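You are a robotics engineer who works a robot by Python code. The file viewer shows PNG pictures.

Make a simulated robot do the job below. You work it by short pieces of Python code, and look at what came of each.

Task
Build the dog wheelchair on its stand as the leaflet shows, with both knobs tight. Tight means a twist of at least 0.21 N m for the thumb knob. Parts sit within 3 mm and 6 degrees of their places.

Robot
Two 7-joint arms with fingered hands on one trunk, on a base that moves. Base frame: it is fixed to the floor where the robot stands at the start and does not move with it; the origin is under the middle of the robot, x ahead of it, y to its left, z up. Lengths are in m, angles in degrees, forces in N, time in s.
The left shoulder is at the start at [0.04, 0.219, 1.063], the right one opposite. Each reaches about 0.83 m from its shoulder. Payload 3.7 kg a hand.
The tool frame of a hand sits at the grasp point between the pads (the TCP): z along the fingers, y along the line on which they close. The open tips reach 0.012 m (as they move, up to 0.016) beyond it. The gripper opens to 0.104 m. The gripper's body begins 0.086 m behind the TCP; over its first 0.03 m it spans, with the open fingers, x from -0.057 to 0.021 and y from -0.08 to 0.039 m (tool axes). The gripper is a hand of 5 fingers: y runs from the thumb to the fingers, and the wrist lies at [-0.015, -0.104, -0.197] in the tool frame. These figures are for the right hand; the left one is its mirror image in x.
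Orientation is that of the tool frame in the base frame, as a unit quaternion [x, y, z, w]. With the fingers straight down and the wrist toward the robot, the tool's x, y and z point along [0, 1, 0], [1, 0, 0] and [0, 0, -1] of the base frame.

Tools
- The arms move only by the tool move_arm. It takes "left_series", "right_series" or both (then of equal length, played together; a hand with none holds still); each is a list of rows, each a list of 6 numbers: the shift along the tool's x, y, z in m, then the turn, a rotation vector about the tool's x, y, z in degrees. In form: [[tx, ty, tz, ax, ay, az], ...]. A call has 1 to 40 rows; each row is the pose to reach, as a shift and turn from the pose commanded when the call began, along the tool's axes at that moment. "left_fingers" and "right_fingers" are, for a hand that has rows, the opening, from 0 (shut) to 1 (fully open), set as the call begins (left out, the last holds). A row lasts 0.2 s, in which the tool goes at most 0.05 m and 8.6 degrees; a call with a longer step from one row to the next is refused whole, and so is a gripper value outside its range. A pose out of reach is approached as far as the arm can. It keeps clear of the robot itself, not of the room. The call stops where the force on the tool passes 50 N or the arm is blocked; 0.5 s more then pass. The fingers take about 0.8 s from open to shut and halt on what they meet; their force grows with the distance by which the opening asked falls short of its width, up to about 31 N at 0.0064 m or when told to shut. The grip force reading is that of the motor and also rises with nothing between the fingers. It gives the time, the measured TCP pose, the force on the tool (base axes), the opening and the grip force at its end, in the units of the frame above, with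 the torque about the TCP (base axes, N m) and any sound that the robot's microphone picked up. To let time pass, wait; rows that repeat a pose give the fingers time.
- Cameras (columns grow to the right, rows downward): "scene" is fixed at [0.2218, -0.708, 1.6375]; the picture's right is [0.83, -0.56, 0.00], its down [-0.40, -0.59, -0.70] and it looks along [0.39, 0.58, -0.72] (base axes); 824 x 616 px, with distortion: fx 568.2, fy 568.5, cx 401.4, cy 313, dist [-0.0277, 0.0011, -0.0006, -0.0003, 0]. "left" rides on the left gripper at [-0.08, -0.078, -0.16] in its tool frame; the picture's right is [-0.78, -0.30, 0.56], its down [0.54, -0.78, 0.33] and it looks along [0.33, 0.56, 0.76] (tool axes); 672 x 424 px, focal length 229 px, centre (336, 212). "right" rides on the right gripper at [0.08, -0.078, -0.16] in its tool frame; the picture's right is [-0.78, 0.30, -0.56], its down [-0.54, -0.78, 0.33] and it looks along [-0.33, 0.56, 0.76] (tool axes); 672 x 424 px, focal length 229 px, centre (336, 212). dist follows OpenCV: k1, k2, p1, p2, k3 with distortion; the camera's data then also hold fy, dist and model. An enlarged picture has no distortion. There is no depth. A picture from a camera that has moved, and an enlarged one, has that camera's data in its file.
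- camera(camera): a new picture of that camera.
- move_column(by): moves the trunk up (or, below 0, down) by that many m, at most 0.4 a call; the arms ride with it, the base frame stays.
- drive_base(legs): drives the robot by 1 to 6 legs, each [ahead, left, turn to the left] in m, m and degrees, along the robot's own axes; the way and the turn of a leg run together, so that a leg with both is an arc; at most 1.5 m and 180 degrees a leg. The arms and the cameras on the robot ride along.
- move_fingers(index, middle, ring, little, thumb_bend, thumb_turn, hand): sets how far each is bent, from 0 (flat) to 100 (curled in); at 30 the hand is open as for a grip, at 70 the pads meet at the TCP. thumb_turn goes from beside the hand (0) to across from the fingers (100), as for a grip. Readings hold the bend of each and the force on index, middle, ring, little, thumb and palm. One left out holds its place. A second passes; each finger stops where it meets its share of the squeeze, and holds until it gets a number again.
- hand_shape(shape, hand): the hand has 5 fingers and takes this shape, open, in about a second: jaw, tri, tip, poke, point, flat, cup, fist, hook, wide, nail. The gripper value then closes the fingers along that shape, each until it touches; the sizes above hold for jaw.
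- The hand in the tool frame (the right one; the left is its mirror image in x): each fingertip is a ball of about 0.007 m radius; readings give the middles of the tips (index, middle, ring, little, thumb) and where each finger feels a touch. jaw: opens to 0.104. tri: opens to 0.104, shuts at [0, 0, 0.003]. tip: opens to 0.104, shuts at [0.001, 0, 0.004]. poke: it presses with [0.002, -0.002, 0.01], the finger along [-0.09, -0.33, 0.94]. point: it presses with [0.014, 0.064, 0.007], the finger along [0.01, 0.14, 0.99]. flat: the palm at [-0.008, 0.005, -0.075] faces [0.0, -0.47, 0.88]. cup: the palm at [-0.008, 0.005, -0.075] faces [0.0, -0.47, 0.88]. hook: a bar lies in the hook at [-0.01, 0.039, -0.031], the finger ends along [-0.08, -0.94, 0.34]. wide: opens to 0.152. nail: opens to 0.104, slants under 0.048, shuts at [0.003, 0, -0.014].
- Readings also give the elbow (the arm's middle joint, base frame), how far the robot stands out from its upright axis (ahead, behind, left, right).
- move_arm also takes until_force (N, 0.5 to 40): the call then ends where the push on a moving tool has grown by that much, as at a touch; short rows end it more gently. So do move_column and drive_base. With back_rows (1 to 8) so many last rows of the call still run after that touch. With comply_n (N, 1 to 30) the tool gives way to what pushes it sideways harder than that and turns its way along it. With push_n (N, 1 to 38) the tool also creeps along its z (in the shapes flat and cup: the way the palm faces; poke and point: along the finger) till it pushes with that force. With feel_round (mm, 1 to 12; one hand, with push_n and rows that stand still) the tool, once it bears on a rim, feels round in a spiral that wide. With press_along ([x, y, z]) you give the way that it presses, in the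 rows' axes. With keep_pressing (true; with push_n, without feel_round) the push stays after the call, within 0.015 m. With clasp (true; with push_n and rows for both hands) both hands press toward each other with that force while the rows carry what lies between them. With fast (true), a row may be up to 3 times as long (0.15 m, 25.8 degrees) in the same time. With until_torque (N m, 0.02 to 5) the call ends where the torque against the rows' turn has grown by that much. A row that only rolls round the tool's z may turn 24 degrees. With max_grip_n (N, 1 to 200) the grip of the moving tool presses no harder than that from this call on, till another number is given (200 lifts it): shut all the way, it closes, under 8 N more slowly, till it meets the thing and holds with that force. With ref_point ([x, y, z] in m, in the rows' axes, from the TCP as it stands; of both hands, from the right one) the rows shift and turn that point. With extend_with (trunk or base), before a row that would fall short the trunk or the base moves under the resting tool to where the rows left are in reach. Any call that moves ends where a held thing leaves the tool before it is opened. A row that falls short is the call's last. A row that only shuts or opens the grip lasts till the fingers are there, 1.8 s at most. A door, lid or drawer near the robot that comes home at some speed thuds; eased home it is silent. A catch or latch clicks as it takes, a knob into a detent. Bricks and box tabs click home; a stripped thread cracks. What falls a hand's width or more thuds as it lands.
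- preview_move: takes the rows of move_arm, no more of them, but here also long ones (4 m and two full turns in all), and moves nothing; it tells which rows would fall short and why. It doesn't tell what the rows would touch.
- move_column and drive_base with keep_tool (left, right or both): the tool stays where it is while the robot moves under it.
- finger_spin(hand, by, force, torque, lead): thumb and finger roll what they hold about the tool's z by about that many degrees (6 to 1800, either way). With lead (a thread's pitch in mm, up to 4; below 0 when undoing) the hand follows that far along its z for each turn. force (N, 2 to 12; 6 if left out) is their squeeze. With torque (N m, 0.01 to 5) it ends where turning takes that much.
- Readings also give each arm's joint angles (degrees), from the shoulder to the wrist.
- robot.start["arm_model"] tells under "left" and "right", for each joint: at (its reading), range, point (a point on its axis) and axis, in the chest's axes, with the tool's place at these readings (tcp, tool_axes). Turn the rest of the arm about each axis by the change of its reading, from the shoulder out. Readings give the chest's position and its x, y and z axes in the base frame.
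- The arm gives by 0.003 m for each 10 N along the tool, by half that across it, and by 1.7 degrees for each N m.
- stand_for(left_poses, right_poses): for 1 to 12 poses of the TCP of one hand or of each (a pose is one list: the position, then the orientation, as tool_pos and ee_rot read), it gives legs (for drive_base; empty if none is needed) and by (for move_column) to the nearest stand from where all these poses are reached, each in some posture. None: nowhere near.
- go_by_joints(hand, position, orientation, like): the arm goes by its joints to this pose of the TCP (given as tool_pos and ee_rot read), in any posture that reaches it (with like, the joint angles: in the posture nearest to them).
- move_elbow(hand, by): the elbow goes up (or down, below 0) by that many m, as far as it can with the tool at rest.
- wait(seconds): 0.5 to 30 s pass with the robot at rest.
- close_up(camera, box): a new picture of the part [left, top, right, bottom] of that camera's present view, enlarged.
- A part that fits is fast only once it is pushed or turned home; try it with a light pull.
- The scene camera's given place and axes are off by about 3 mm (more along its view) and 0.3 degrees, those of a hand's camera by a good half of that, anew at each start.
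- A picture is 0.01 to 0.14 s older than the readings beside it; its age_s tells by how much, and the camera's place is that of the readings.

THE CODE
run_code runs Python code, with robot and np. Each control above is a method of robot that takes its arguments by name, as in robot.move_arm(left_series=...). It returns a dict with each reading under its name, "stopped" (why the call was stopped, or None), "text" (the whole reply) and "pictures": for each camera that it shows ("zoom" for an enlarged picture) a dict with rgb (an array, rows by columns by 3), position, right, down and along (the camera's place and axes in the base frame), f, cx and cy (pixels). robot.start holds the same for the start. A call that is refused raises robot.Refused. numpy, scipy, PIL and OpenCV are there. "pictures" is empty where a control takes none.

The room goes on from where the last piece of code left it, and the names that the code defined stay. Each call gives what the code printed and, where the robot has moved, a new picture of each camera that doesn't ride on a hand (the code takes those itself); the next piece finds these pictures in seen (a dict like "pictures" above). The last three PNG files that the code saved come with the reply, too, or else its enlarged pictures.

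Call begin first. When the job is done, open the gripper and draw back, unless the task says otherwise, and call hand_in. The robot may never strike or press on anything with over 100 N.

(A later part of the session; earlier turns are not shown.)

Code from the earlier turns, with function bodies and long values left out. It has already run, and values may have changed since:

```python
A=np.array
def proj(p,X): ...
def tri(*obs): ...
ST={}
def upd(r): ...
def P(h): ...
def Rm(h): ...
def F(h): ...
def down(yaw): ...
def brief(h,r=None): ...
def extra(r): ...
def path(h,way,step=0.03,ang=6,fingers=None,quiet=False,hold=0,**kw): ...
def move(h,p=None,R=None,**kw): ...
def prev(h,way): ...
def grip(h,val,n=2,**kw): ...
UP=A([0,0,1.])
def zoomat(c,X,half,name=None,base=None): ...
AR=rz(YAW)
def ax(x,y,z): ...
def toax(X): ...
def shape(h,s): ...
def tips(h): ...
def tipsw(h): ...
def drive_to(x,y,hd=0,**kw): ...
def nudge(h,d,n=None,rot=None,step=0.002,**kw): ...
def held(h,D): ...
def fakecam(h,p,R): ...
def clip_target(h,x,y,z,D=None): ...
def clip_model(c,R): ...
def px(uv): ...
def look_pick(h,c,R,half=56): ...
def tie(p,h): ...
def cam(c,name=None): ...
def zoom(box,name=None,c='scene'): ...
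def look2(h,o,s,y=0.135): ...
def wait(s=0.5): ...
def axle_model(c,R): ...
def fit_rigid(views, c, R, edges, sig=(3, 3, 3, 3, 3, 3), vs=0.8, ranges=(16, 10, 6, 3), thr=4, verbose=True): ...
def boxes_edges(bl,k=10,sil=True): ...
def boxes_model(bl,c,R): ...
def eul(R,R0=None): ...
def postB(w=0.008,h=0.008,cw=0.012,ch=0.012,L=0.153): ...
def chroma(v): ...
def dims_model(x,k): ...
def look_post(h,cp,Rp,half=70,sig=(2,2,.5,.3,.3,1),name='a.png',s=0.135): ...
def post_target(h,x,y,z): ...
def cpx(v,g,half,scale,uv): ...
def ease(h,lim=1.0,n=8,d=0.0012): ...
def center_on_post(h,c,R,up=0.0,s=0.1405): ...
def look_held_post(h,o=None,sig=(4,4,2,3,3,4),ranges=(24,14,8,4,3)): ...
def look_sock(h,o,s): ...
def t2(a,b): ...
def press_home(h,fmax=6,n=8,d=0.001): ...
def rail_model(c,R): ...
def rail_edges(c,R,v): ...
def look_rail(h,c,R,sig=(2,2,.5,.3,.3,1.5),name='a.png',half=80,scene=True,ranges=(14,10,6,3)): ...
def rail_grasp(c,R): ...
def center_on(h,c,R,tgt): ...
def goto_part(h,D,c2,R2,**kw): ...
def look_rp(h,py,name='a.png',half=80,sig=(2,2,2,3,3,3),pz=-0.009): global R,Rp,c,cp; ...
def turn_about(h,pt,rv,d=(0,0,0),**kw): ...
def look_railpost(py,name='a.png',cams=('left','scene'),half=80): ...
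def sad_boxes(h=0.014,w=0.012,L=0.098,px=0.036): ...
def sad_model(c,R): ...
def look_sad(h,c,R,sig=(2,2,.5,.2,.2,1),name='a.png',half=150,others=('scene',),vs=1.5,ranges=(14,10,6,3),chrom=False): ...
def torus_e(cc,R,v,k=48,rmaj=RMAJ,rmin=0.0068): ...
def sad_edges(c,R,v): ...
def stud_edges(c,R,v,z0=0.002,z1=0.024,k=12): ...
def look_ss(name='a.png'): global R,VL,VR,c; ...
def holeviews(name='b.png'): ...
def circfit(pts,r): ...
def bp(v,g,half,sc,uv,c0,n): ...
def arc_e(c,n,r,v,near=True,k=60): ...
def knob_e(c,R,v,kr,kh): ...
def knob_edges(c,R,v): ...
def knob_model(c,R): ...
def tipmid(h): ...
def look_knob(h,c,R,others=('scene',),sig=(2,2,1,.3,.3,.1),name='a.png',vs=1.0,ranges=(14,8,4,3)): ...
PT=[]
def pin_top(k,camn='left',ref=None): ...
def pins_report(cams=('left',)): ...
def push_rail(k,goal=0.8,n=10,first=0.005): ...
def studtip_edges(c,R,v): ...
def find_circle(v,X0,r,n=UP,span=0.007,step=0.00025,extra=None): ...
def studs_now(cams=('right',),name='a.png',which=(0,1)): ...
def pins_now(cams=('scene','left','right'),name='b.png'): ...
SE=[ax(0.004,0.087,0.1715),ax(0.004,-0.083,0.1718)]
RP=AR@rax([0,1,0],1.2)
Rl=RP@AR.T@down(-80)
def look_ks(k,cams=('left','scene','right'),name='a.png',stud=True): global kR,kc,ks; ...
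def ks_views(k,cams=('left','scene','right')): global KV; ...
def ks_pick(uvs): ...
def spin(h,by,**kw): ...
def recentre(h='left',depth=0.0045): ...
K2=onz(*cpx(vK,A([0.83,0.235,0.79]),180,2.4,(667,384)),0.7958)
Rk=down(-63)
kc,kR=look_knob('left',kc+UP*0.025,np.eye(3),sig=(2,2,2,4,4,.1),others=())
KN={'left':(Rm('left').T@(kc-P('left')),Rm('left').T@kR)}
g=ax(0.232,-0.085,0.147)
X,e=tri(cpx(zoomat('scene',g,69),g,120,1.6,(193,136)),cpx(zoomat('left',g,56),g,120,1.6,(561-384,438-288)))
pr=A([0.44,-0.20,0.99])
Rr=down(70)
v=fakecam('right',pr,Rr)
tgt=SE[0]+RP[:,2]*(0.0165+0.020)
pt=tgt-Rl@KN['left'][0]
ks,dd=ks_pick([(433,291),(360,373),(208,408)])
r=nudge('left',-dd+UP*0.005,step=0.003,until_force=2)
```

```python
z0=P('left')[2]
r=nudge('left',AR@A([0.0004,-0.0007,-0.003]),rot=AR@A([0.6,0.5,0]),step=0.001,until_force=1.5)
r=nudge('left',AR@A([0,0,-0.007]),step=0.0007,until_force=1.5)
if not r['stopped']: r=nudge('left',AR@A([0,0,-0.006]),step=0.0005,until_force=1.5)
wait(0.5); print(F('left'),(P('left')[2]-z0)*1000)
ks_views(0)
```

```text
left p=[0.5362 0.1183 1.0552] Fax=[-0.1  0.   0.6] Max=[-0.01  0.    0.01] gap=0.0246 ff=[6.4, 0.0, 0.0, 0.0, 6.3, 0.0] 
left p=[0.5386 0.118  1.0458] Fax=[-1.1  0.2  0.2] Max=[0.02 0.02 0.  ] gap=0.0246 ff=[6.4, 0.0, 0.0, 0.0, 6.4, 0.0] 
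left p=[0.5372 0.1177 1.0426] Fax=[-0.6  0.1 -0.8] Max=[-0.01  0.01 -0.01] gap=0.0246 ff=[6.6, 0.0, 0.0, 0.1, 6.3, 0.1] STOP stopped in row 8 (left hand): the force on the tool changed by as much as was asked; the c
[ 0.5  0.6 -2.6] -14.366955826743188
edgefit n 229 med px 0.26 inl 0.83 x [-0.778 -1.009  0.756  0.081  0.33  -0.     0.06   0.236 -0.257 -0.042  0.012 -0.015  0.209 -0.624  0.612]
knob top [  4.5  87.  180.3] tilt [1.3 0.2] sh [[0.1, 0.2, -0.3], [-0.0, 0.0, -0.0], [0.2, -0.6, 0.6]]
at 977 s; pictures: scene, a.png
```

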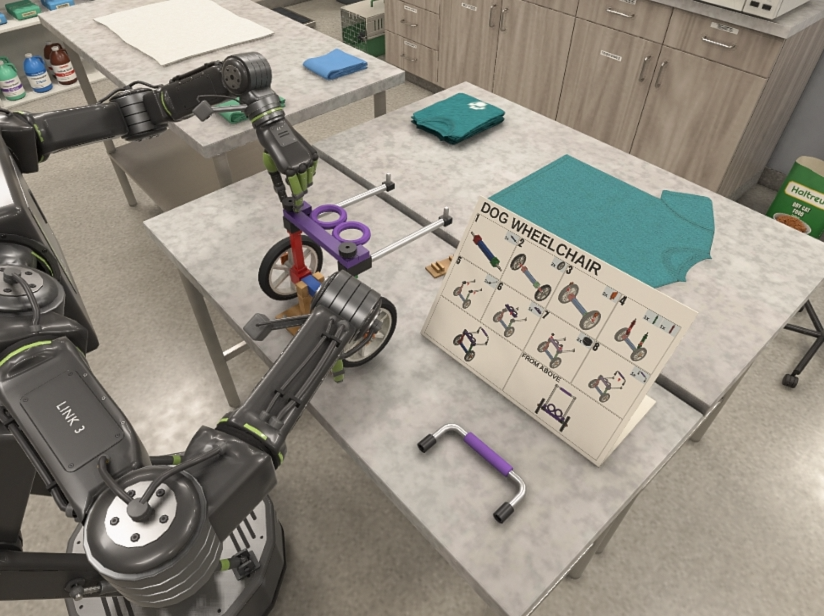

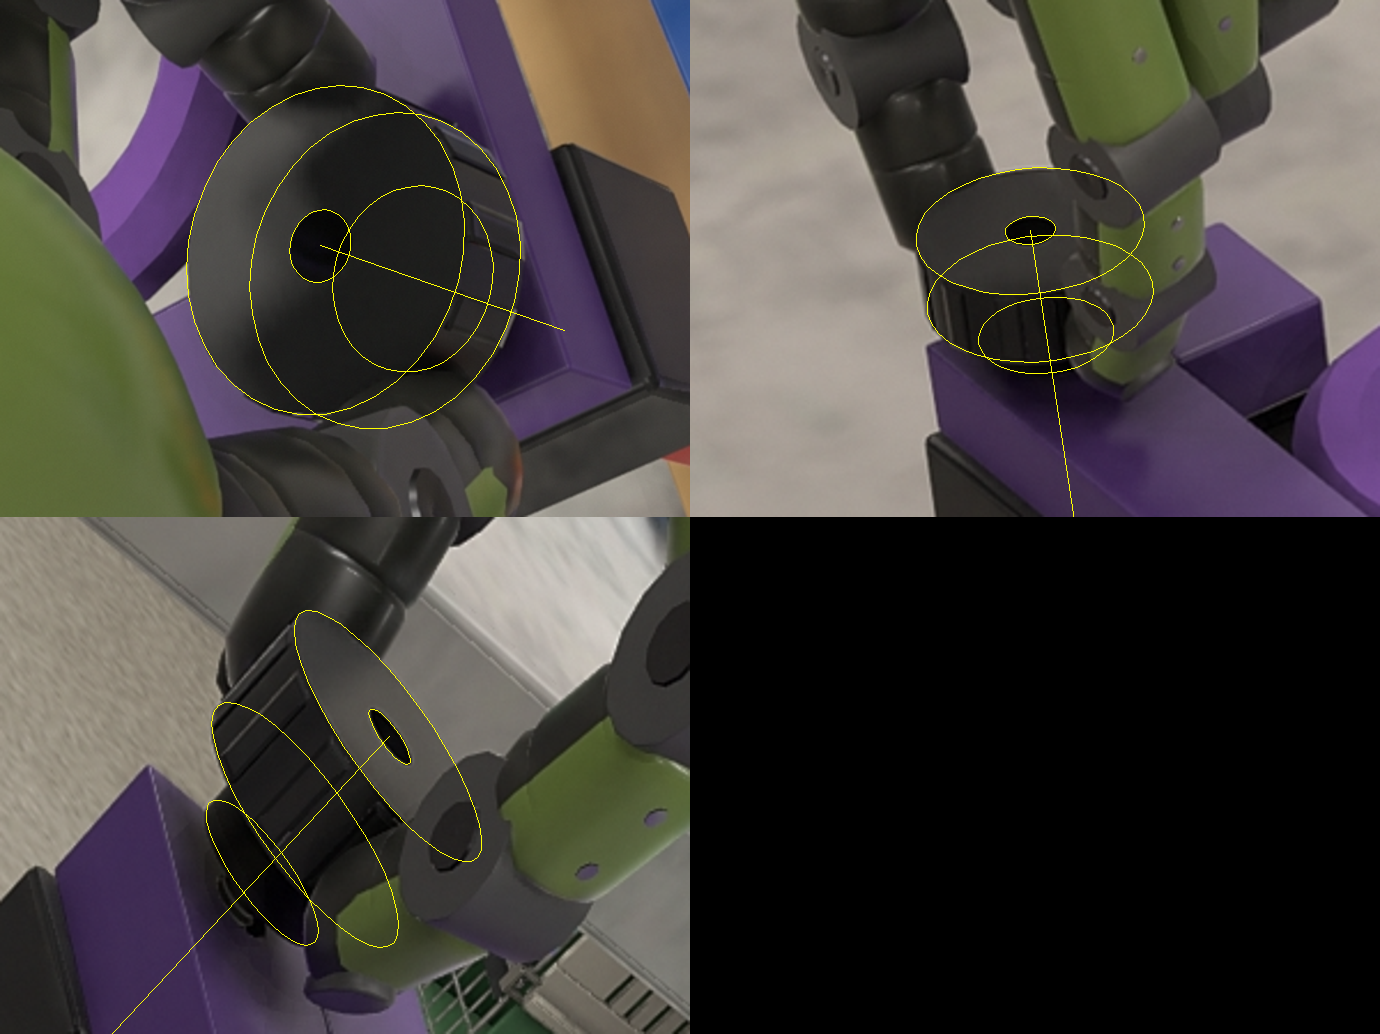

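```python
r=nudge('left',-UP*0.0008,hold=1)
r=spin('left',360,force=4,lead=1.3,torque=0.06)
wait(0.5)
KN['left']=(Rm('left').T@(KV['c']+KV['sh'][0]-UP*0.0013-P('left')),KN['left'][1])
ks_views(0)
recentre()
r=spin('left',720,force=4,lead=1.3,torque=0.04)
wait(0.5)
KN['left']=(Rm('left').T@(KV['c']+KV['sh'][0]-UP*0.002-P('left')),KN['left'][1])
ks_views(0)
```

```text
left p=[0.5373 0.1179 1.0422] Fax=[ 0.2 -0.5 -0.9] Max=[-0.04 -0.01  0.03] gap=0.0255 ff=[5.9, 0.0, 0.0, 0.1, 6.2, 0.0] 
left t=1000.0 p=[0.5363 0.1172 1.0417] F=[-0.4 -0.3 -0.2] M=[-0.03  0.   -0.03] gap=0.0348 grip=0.1 j=[ 72.  28. -57.  94.  88. -80. -19.]
   >> fingers rolled: 357.0 | strokes: 11
edgefit n 237 med px 0.27 inl 0.83 x [-0.24  -0.617  0.351 -0.026  0.164 -0.     0.054  0.822 -0.044 -0.028 -0.015 -0.032  0.202 -0.815  0.489]
knob top [  4.3  86.6 179.1] tilt [1.4 0.1] sh [[0.1, 0.8, -0.0], [-0.0, -0.0, -0.0], [0.2, -0.8, 0.5]]
recentre [0.4 0.9 0.7]
left p=[0.5375 0.1192 1.0416] Fax=[-1.  -0.3 -0.3] Max=[-0.01 -0.01 -0.01] gap=0.0348 ff=[0.0, 0.1, 0.0, 0.0, 0.0, 0.0] 
left t=1006.4 p=[0.5374 0.1191 1.0413] F=[ 0.1 -0.6 -0.2] M=[ 0.01  0.04 -0.03] gap=0.0287 grip=0.1 j=[ 72.  28. -57.  94.  88. -80. -19.] STOP:the twist at the wrist rose to the torque asked for
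   >> fingers rolled: 38.0 | strokes: 1 | stopped: the twist at the wrist rose to the torque asked for
edgefit n 248 med px 0.27 inl 0.85 x [-0.213 -1.156  2.185 -0.029  0.07  -0.     0.22   0.699 -0.607 -0.014  0.022  0.06  -0.117 -1.236  0.491]
knob top [  4.1  86.3 179.3] tilt [1.5 0.1] sh [[0.2, 0.7, -0.6], [-0.0, 0.0, 0.1], [-0.1, -1.2, 0.5]]
at 1007 s; pictures: scene, a.png
```

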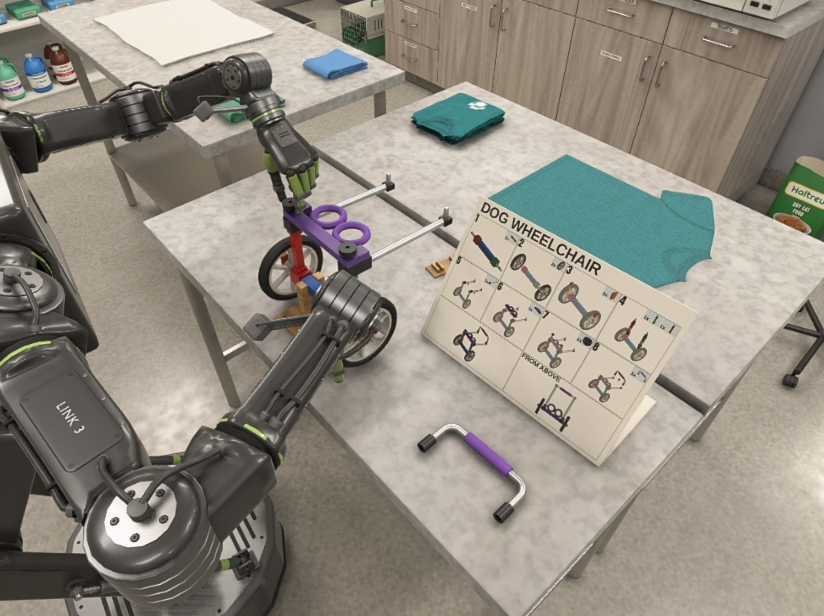

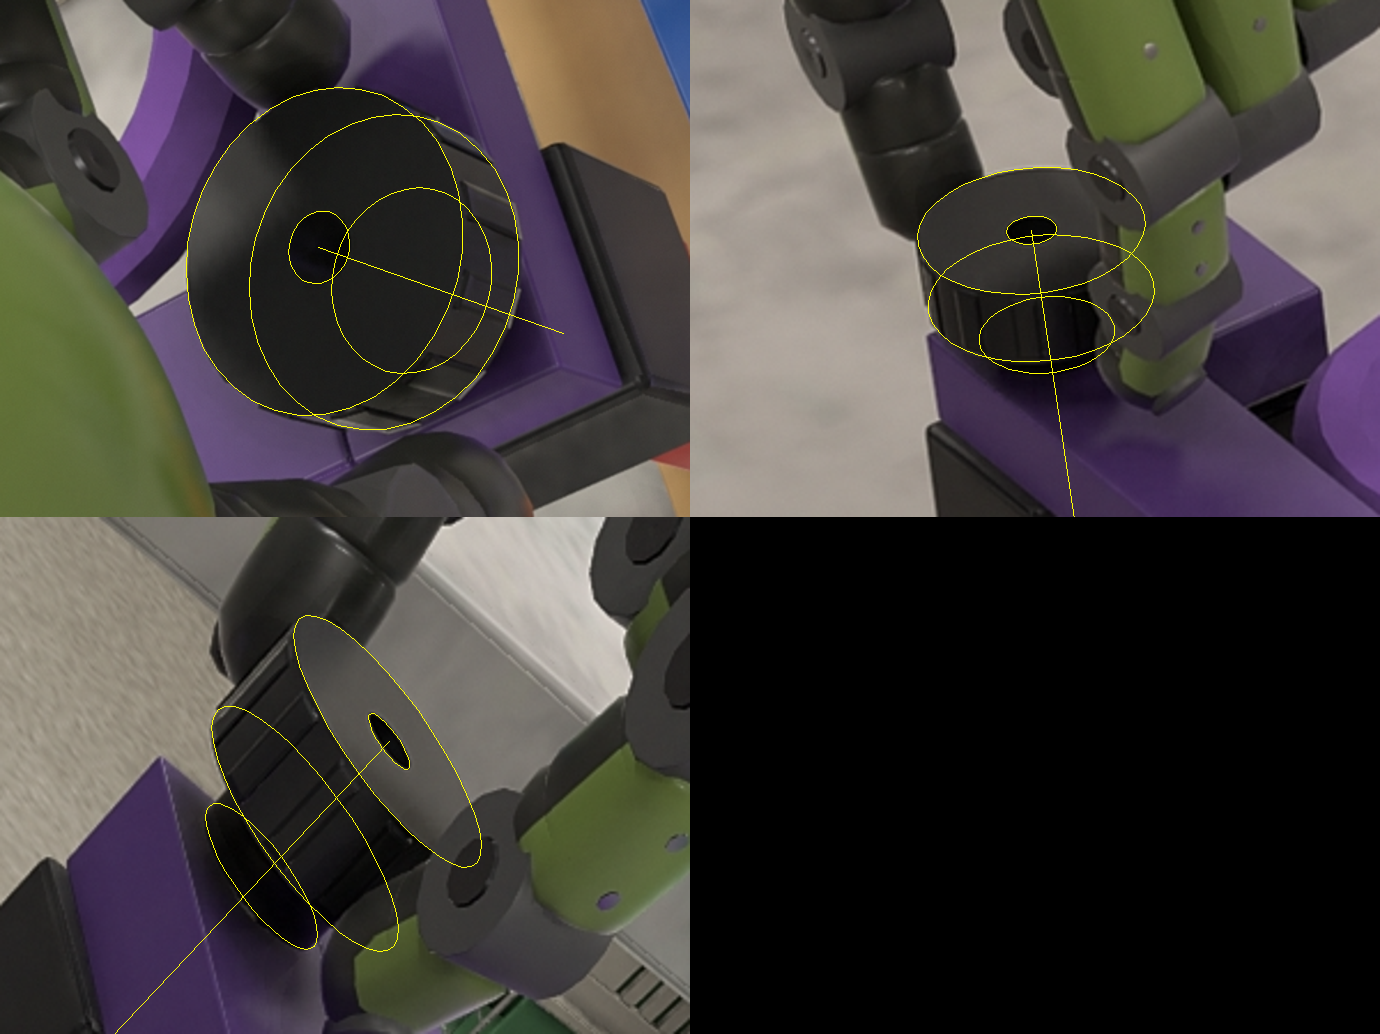

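```python
recentre()
r=spin('left',720,force=5,lead=1.2,torque=0.07)
wait(0.5)
KN['left']=(Rm('left').T@(KV['c']+KV['sh'][0]-UP*0.002-P('left')),KN['left'][1])
ks_views(0)
pins_now(cams=('scene','right'))
```

```text
recentre [-0.7 -0.4  0.2]
left p=[0.5368 0.1196 1.0416] Fax=[-0.9  0.2  0. ] Max=[0.03 0.02 0.02] gap=0.0348 ff=[0.0, 0.0, 0.1, 0.0, 0.0, 0.0] 
left t=1043.5 p=[0.5371 0.1184 1.0417] F=[ 1.4 -0.6  0.6] M=[ 0.01  0.02 -0.01] gap=0.0269 grip=0.0 j=[ 72.  28. -57.  94.  88. -80. -19.] STOP:the twist at the wrist rose to the torque asked for
   >> fingers rolled: 644.0 | strokes: 17 | stopped: the twist at the wrist rose to the torque asked for
edgefit n 240 med px 0.24 inl 0.87 x [-0.122 -0.569  0.09  -0.059 -0.107  0.     0.396  1.21  -0.591 -0.03  -0.018  0.008 -0.09  -1.154  0.521]
knob top [  4.2  86.4 176.8] tilt [1.4 0.1] sh [[0.4, 1.2, -0.6], [-0.0, -0.0, 0.0], [-0.1, -1.2, 0.5]]
red pin [233.3  82.9 148.4] [0.4 0.4]
green pin [231.6 -85.9 149.6] [0.6 0.6]
at 1044 s; pictures: scene, a.png, b.png
```

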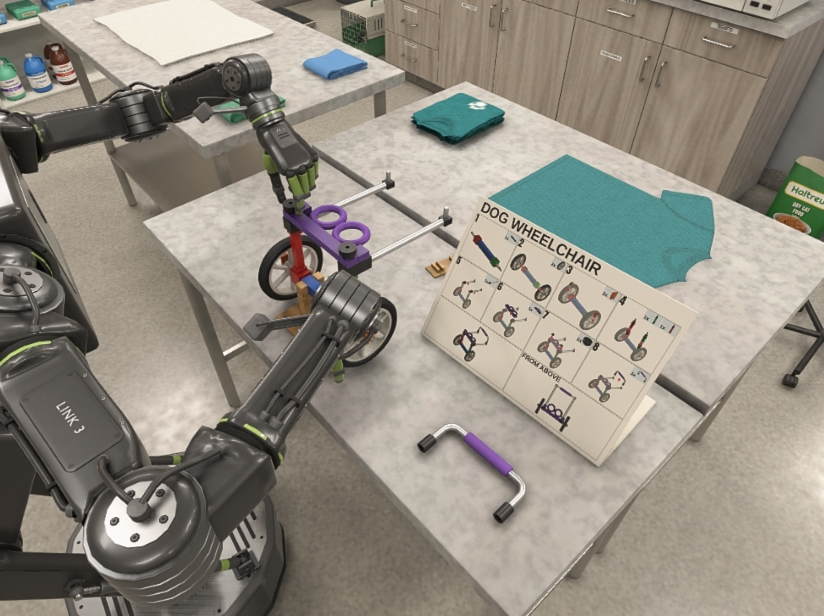

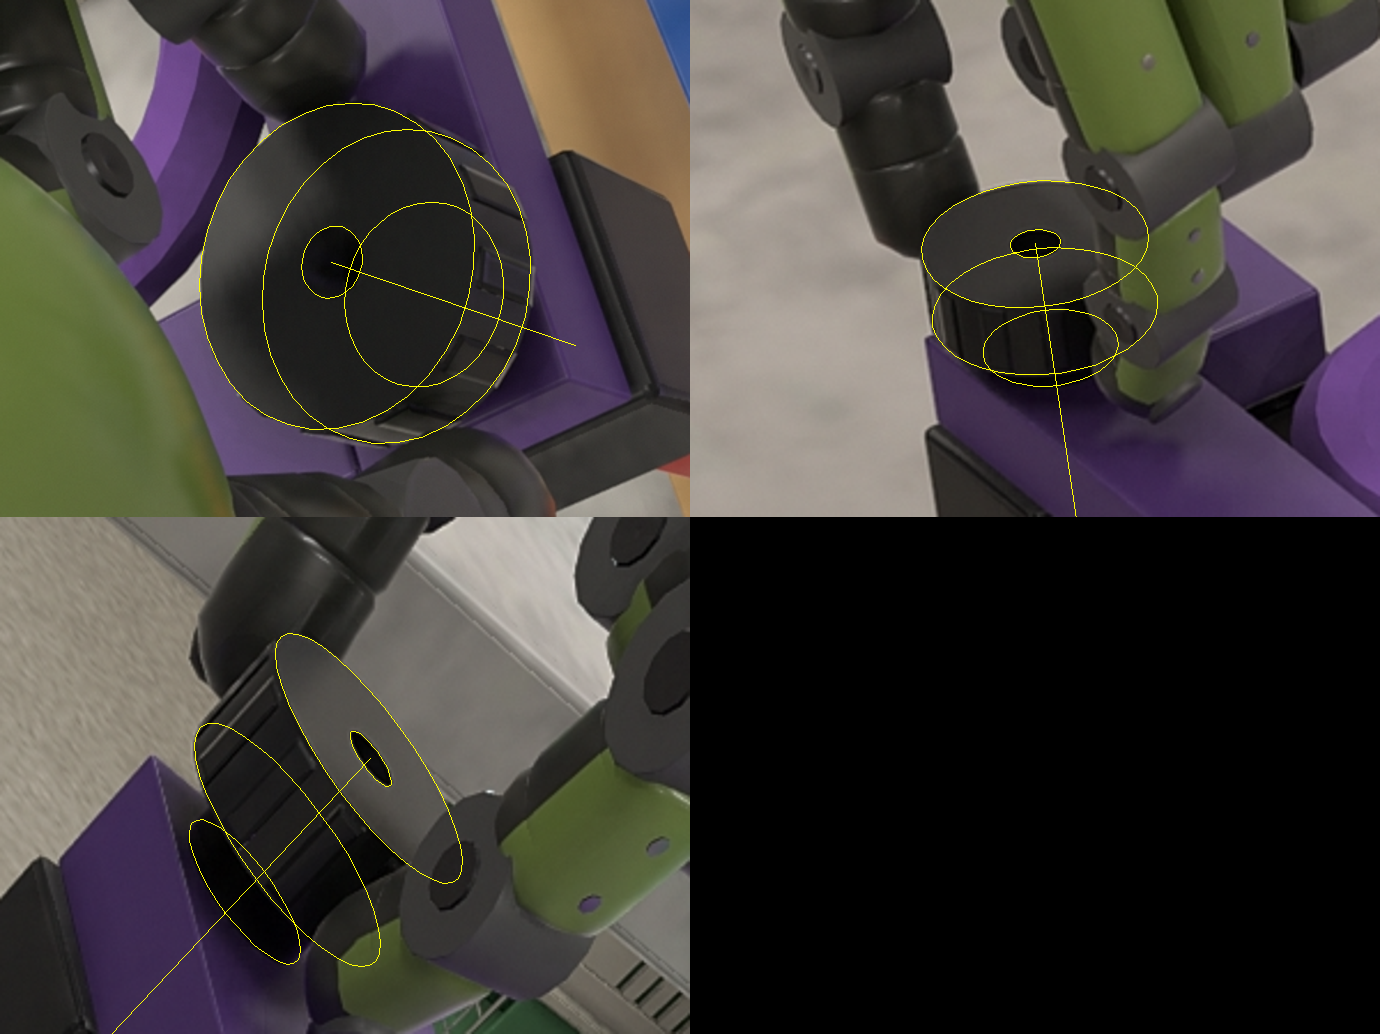

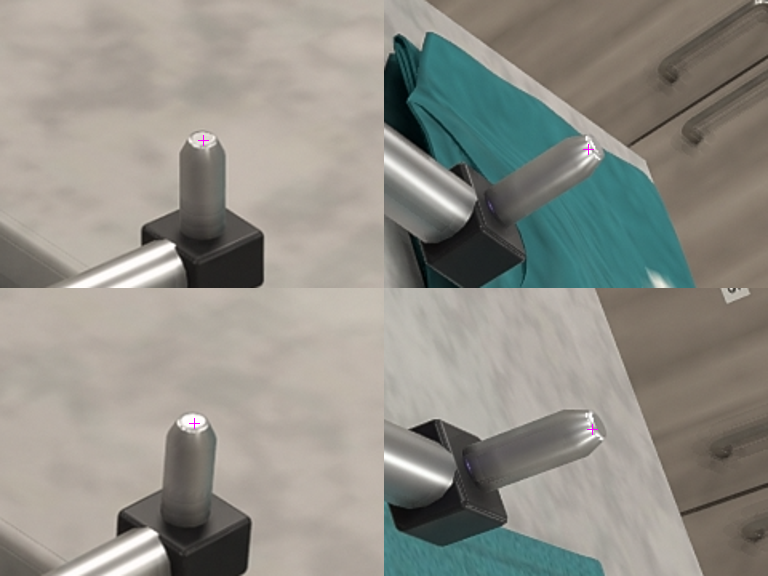

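```python
recentre()
vb=zoomat('right',KV['c'],56)
r=spin('left',180,force=10,lead=1.0,torque=0.27)
print(r['text'])
wait(0.5)
KN['left']=(Rm('left').T@(KV['c']+KV['sh'][0]-P('left')),Rm('left').T@KV['R'])
ks_views(0)
pins_now(cams=('scene','right'))
```

```text
recentre [ 0.6 -0.  -1.1]
left p=[0.5366 0.1191 1.0384] Fax=[ 0.3 -0.1 -0.2] Max=[-0.02  0.02  0.03] gap=0.0321 ff=[0.1, 0.0, 0.1, 0.1, 0.0, 0.0] 
left t=1079.4 p=[0.5373 0.1027 1.0361] F=[-2.2  2.   2.1] M=[0.   0.   0.01] gap=0.0397 grip=0.1 j=[ 109.  -16. -138.   39.  152. -113. -168.] STOP:it turns too hard, or the strokes slip, at about 0.16 N m
   >> fingers rolled: 169.0 | strokes: 4 | stopped: it turns too hard, or the strokes slip, at about 0.16 N m
t: 1079.4
left_tool_pos: [0.5373, 0.1027, 1.0361]
left_ee_rot: [-0.513, 0.858, 0.007, -0.005]
left_force: [-2.2, 2.0, 2.1]
left_mean force: [-1.19, 0.49, 0.71]
left_moment: [0.0, 0.0, 0.01]
left_finger_gap: 0.0397
left_grip_force: 0.1
left_shape: tip
left_bend: [54.0, 93.0, 95.0, 96.0, 56.0, 100.0]
left_finger forces: [0.0, 0.1, 0.0, 0.0, 3.2, 0.1]
left_fingertips: [[-0.0005, 0.0272, 0.004], [0.0086, -0.0035, -0.0477], [0.0252, -0.0066, -0.0558], [0.0353, -0.0085, -0.0622], [0.0006, -0.0256, 0.0029]]
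left_touch: [-, -, -, -, [-0.0038, -0.0295, 0.0118]]
left_joint angles: [108.6, -15.8, -138.5, 39.2, 151.8, -112.8, -168.5]
left_elbow: [0.3927, 0.2123, 1.2911]
right_tool_pos: [0.4408, -0.1996, 0.9894]
right_ee_rot: [0.172, 0.985, -0.002, -0.001]
right_force: [-0.6, -0.4, 0.5]
right_mean force: [0.2, -0.05, -0.12]
right_moment: [-0.02, 0.0, -0.01]
right_finger_gap: 0.0625
right_grip_force: 0.1
right_shape: tip
right_bend: [45.0, 93.0, 95.0, 96.0, 46.0, 100.0]
right_finger forces: [0.0, 0.1, 0.0, 0.0, 0.0, 0.1]
right_fingertips: [[-0.0003, 0.0394, 0.0043], [-0.0082, -0.0027, -0.0471], [-0.0242, -0.0064, -0.0545], [-0.0361, -0.0078, -0.0621], [-0.0013, -0.0394, 0.0029]]
right_joint angles: [64.1, 82.7, -65.6, 115.5, 111.2, -62.0, -44.1]
right_elbow: [0.1589, -0.4389, 1.192]
trunk travel left (down, up): [-0.445, 0.027]
robot x, y, heading: [0.0622, 0.088, 0.2]
stands out: [0.625, 0.311, 0.283, 0.601]
chest position: [0.0638, 0.0902, 1.2065]
chest axes: [[1.0, 0.0028, -0.0017], [-0.0028, 1.0, 0.0019], [0.0017, -0.0019, 1.0]]
fingers rolled: 169.0
strokes: 4
stopped: it turns too hard, or the strokes slip, at about 0.16 N m
edgefit n 245 med px 0.31 inl 0.8 x [-0.223 -1.225  0.789  0.023  0.131 -0.     0.991  0.16  -0.021 -0.059 -0.01   0.002 -0.389 -0.355  0.196]
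knob top [  4.4  86.4 177. ] tilt [1.5 0.1] sh [[1.0, 0.2, -0.0], [-0.1, -0.0, 0.0], [-0.4, -0.4, 0.2]]
pin 0 not seen 1
pin 1 not seen 1
at 1080 s; pictures: scene, a.png, b.png
```

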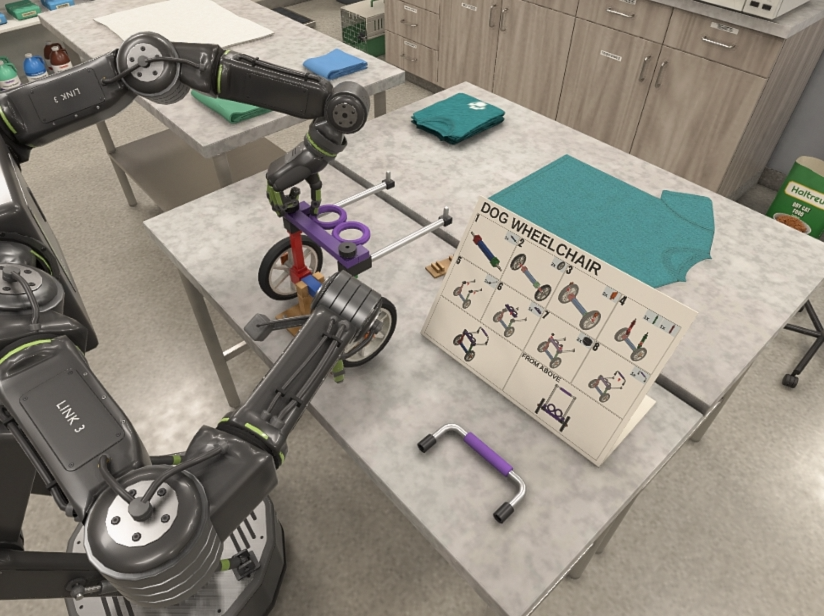

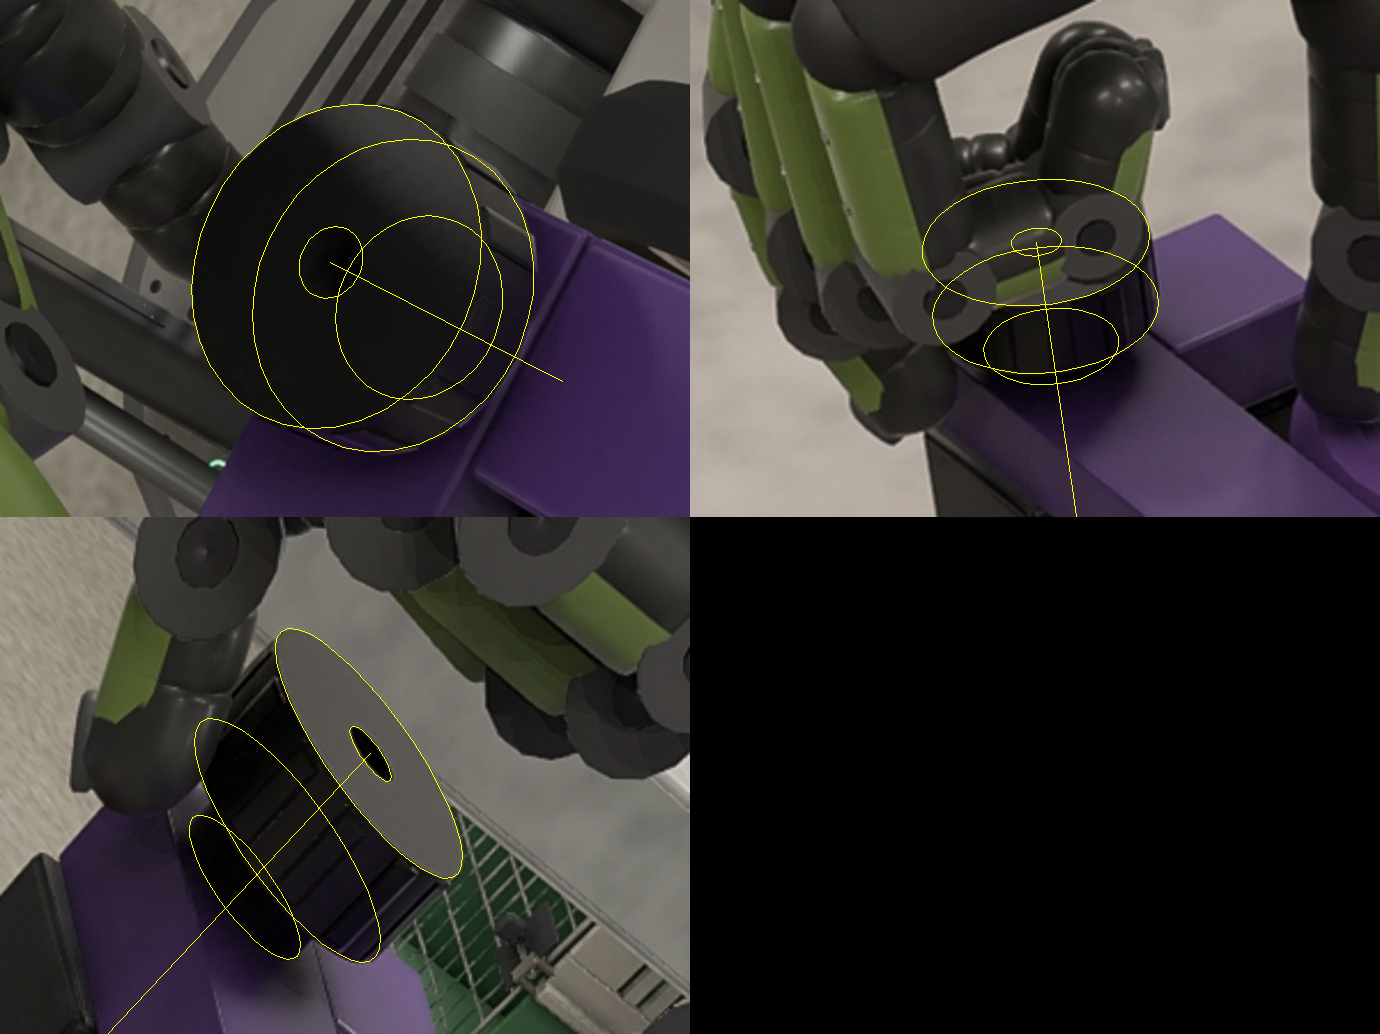

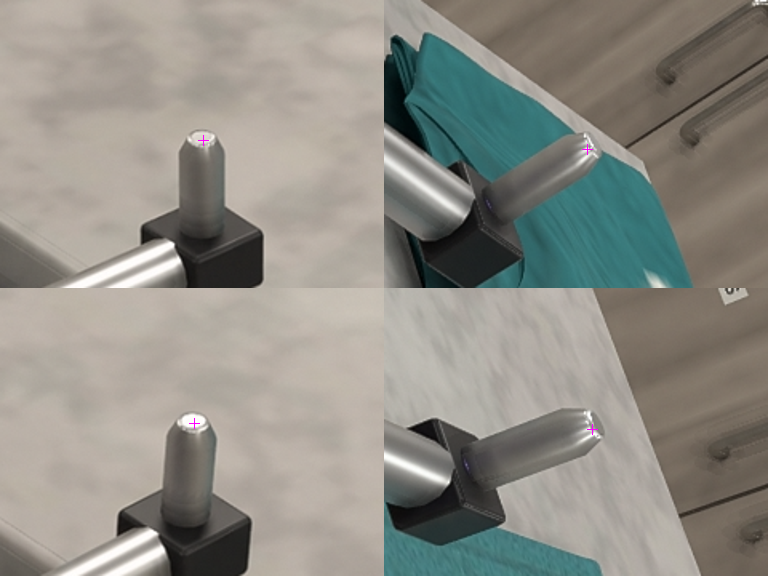

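```python
r=upd(robot.move_column(by=0.024)); extra(r); print(P('left'),F('left'),ST['left_finger forces'],r['stopped'])
print(toax(tipsw('left')[0])*1000,toax(tipsw('left')[4])*1000)
y0=np.degrees(np.arctan2(Rm('left')[1,1],Rm('left')[0,1])); print('yaw',y0)
p0=P('left')
way=[(p0+A([0,0.005,0.012]),down(y0+15)),(p0+A([0,0.015,0.03]),down(y0+60)),(p0+A([0,0.015,0.035]),down(y0+110))]
prev('left',way)
```

```text
[0.5389 0.0999 1.0592] [ 0.2  0.  -0.1] [0.0, 0.0, 0.0, 0.1, 0.0, 0.0] None
[-17.7026  84.6557 191.092 ] [ 26.5628  52.3235 191.4028]
yaw 151.7502908896708
every row is in reach
left fingertips at the last pose, as now bent (base frame): [[0.533, 0.091, 1.09], [0.546, 0.12, 1.142], [0.563, 0.121, 1.15], [0.574, 0.12, 1.156], [0.541, 0.144, 1.091]]
at 1081 s; pictures: scene
```

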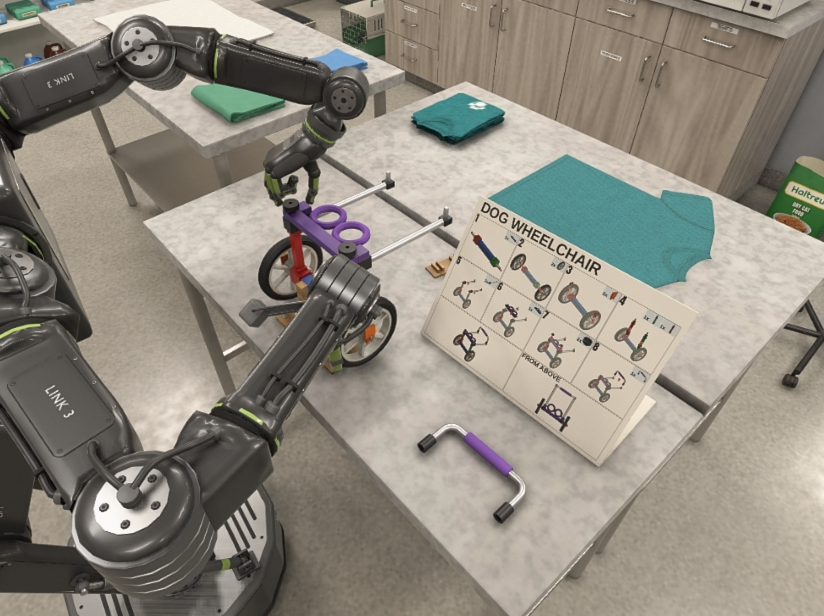

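```python
way=[(p0+A([0,0.005,0.012]),down(y0+15)),(p0+A([0,0.015,0.03]),down(y0+60)),(p0+A([0,0.015,0.035]),down(y0+110)),(p0+A([0,0.015,0.035]),down(-50))]
r=path('left',way,step=0.01,ang=5)
print(ST['left_elbow'])
shape('left','tri'); r=grip('left',0.42,2); print(tips('left')[[0,1,4]])
r=move('right',A([0.44,-0.20,0.99]),down(70),step=0.02)
KT=[ax(0.0043,0.0865,0.1769),ax(0.0037,-0.083,0.177)]
def Rknob(yaw): return RP@AR.T@down(yaw)
def set_knob(k):
    KN['left']=(Rm('left').T@(KT[k]-P('left')),Rm('left').T@RP)
def over_knob(k,yaw,h):
    Rr=Rknob(yaw); return KT[k]+RP[:,2]*h-Rr@A([0,-0.0012,0.0035]),Rr
r=move('left',*over_knob(0,-50,0.02),step=0.008)
wait(0.5); set_knob(0); ks_views(0)
```

```text
left t=1088.0 p=[0.5367 0.1179 1.0956] F=[-0.1 -0.9  0.6] M=[0.   0.   0.02] gap=0.0409 grip=0.1 j=[ 132.   24. -132.  107.  112.  -26.   18.]
   >> left joints allow a turn about the tool's z of: [160.0, -90.0]
[0.33, 0.4277, 1.4175]
tri 0.0931 [[-0.0081, 0.0569, 0.0032], [0.0091, 0.0506, 0.0038], [0.0252, -0.0066, -0.0558], [0.0353, -0.0085, -0.0622], [-0.0006, -0.0594, 0.002]]
left t=1090.7 p=[0.5363 0.1179 1.0958] F=[-0.1 -0.1 -0.3] M=[ 0.04  0.01 -0.03] gap=0.0438 grip=0.0 j=[ 132.   24. -132.  107.  112.  -26.   18.]
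   >> left joints allow a turn about the tool's z of: [160.0, -90.0]
[[-0.0089  0.0288  0.004 ]
 [ 0.0096  0.029   0.0032]
 [-0.0007 -0.0296  0.002 ]]
right t=1091.6 p=[ 0.4403 -0.2021  0.9907] F=[0.  0.7 0. ] M=[ 0.01  0.01 -0.02] gap=0.0625 grip=0.1 j=[ 60.  83. -66. 115. 110. -59. -47.]
   >> right joints allow a turn about the tool's z of: [170.0, -160.0]
   err mm [ 0.3 -2.1  0.7] deg 0.38
left t=1092.8 p=[0.54   0.1157 1.0638] F=[ 0.4 -0.9 -0.1] M=[ 0.01 -0.03  0.02] gap=0.0441 grip=0.1 j=[ 126.   25. -130.  106.  102.  -27.   25.]
   >> left joints allow a turn about the tool's z of: [160.0, -180.0]
   err mm [ 2.  -1.2 -1.1] deg 0.39
edgefit n 293 med px 0.26 inl 0.85 x [-0.281 -0.064  0.029 -0.215  0.168  0.     0.522  0.896 -0.14  -0.042 -0.018 -0.042 -0.125 -0.709  0.613]
knob top [  4.   86.5 176.9] tilt [1.4 0.2] sh [[0.5, 0.9, -0.1], [-0.0, -0.0, -0.0], [-0.1, -0.7, 0.6]]
at 1093 s; pictures: scene, a.png
```

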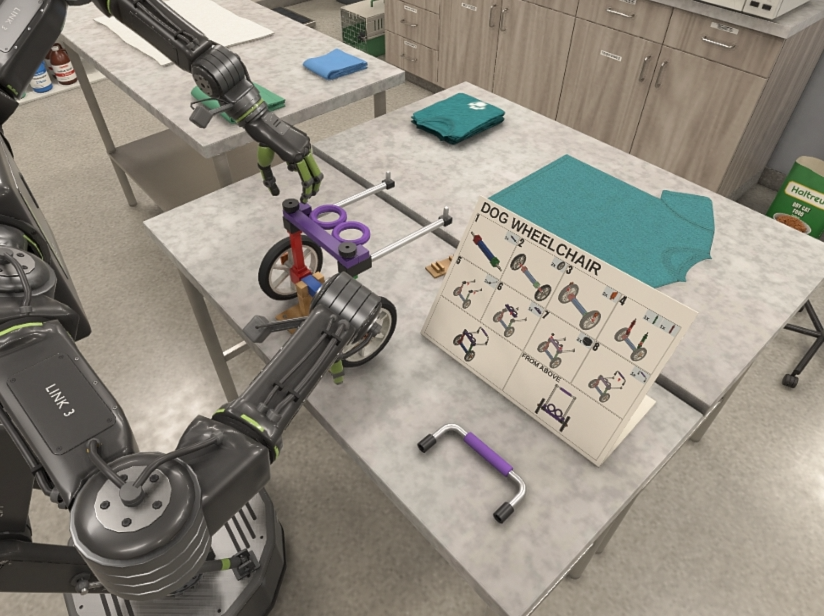

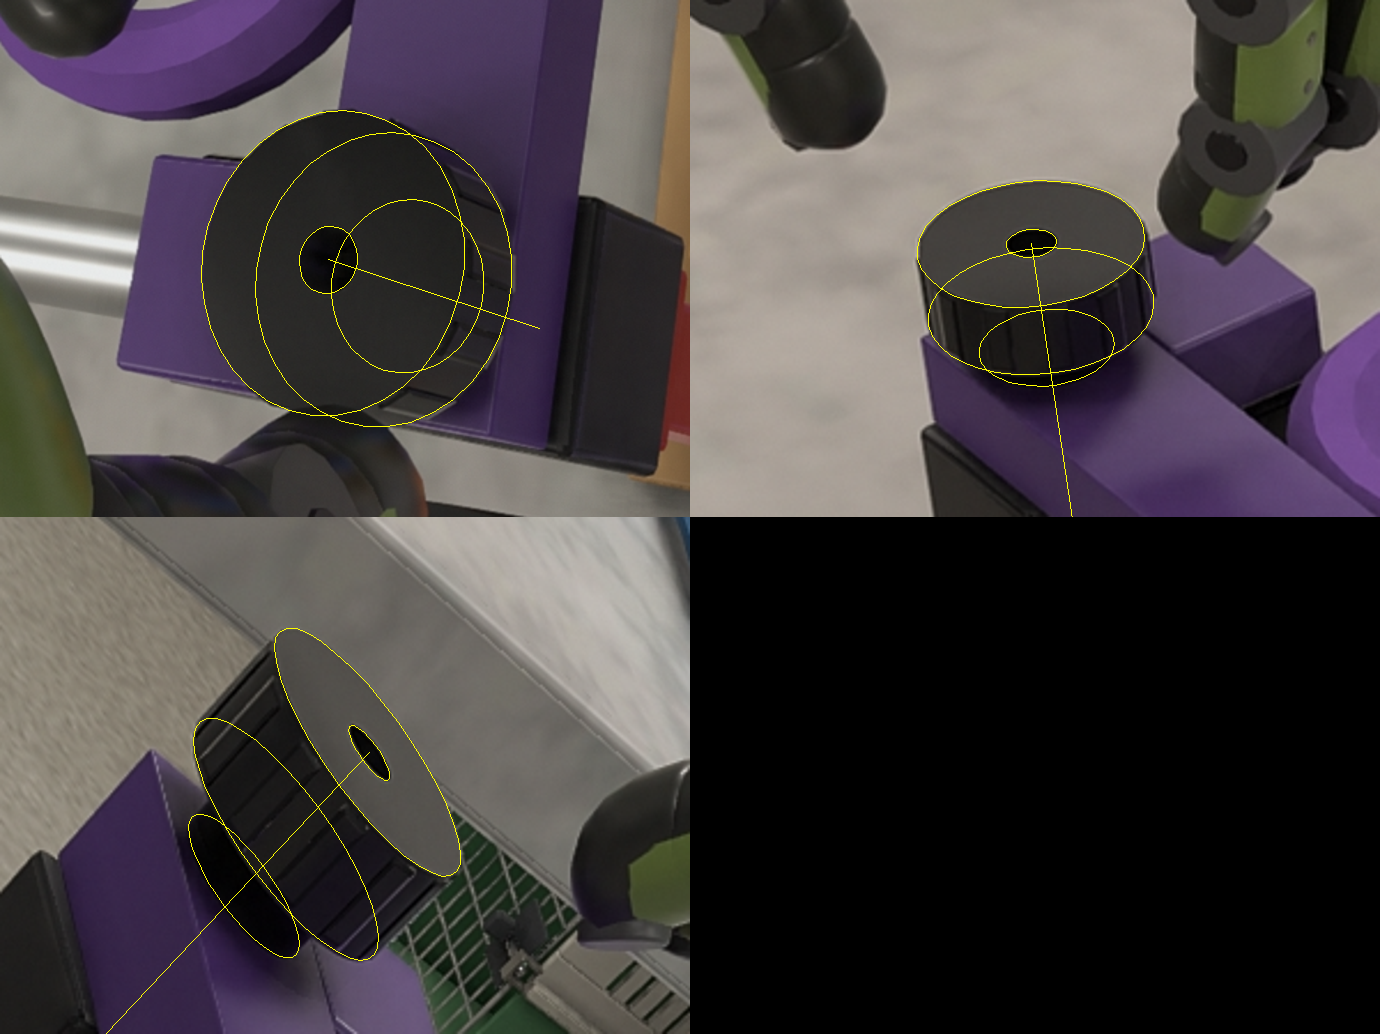

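```python
r=upd(robot.move_elbow(hand='left',by=-0.18)); brief('left',r); print(ST['left_elbow'])
wait(0.5); set_knob(0); ks_views(0)
def recentre3(h='left',depth=0.0045,y=0.0):
    k=KV['c']+KV['sh'][0]; d=k-KV['R'][:,2]*depth-(P(h)+Rm(h)@A([0,y,0.0035])); print('recentre',(d@AR*1000).round(1))
    if np.linalg.norm(d)>0.0006: nudge(h,d,hold=1,until_force=2); KN[h]=(Rm(h).T@(k-P(h)),KN[h][1])
recentre3(y=-0.0012); wait(0.5); ks_views(0); recentre3(y=-0.0012)
def meanFM(h='left',n=4):
    Fs=[];Ms=[]
    for i in range(n):
        r=upd(robot.move_arm(**{h+'_series':[[0]*6]})); Fs.append(F(h)); Ms.append(A(ST[h+'_moment']))
        if 'heard' in r['text']: print('   >>',[l for l in r['text'].split('\n') if 'heard' in l])
    return np.mean(Fs,0),np.mean(Ms,0)
F0,M0=meanFM(n=6); print('free',F0.round(2),M0.round(3))
r=grip('left',0,3,max_grip_n=5); print(ST['left_finger forces'],tips('left')[[0,1,4]])
r=grip('left',0,3,max_grip_n=15); print(ST['left_finger forces'],tips('left')[[0,1,4]])
print([x.round(3) for x in meanFM()])
wait(0.5); ks_views(0)
```

```text
left t=1095.1 p=[0.5383 0.1157 1.064 ] F=[ 0.2  0.7 -0.5] M=[0.   0.03 0.  ] gap=0.0441 grip=0.1 j=[ 84.  34. -77. 106.  74. -66.  24.]
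[0.3708, 0.4725, 1.2101]
edgefit n 297 med px 0.25 inl 0.83 x [-0.269  0.17  -0.141 -0.207  0.185  0.    -0.174  0.761 -0.538  0.033 -0.041 -0.022 -0.263 -0.265  0.744]
knob top [  4.1  86.7 176.8] tilt [1.4 0.2] sh [[-0.2, 0.8, -0.5], [0.0, -0.0, -0.0], [-0.3, -0.3, 0.7]]
recentre [ -1.7   2.4 -25.4]
left p=[0.5365 0.1184 1.0376] Fax=[-0.6  0.8 -0.1] Max=[-0.02 -0.01 -0.02] gap=0.0441 ff=[0.0, 0.1, 0.1, 0.0, 0.1, 0.0] 
edgefit n 294 med px 0.25 inl 0.86 x [ 0.401 -0.555  0.405  0.224  0.232 -0.    -0.293  0.752 -0.63   0.065 -0.076 -0.05  -0.328 -0.044  1.284]
knob top [  4.2  87.  176.6] tilt [1.6 0. ] sh [[-0.3, 0.8, -0.6], [0.1, -0.1, -0.0], [-0.3, -0.0, 1.3]]
recentre [ 0.4 -0.7  2.2]
left p=[0.5364 0.1193 1.0401] Fax=[-0.1  0.1 -0.3] Max=[ 0.01 -0.03  0.01] gap=0.0441 ff=[0.0, 0.1, 0.1, 0.1, 0.1, 0.1] 
free [-0.05 -0.07 -0.3 ] [ 0.003  0.008 -0.002]
left t=1104.6 p=[0.5362 0.1194 1.0399] F=[-1.6  0.3  0.7] M=[0.   0.   0.02] gap=0.0244 grip=5.5 j=[ 81.  35. -78. 107.  72. -64.  24.]
   >> left joints allow a turn about the tool's z of: [170.0, -160.0]
[1.8, 2.2, 0.0, 0.0, 4.9, 0.0] [[-0.0093  0.0186  0.0042]
 [ 0.0087  0.018   0.0033]
 [-0.0005 -0.0212  0.0029]]
left t=1105.5 p=[0.536  0.1193 1.04  ] F=[-0.8  0.7 -0.3] M=[-0.02 -0.02 -0.04] gap=0.022 grip=15.1 j=[ 81.  35. -78. 107.  72. -64.  24.]
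   >> left joints allow a turn about the tool's z of: [170.0, -160.0]
[7.2, 6.5, 0.0, 0.1, 14.2, 0.0] [[-0.0076  0.0171  0.0041]
 [ 0.009   0.0162  0.0041]
 [ 0.0004 -0.02    0.0026]]
[array([-1.075,  0.775,  0.   ]), array([ 0.002,  0.018, -0.05 ])]
edgefit n 221 med px 0.26 inl 0.87 x [ 0.899 -0.414  0.536  0.048 -0.04   0.    -0.479  1.42  -0.335  0.095 -0.102 -0.093 -0.355 -0.394  1.5  ]
knob top [  4.6  87.3 176.4] tilt [1.5 0. ] sh [[-0.5, 1.4, -0.3], [0.1, -0.1, -0.1], [-0.4, -0.4, 1.5]]
at 1107 s; pictures: scene, a.png
```

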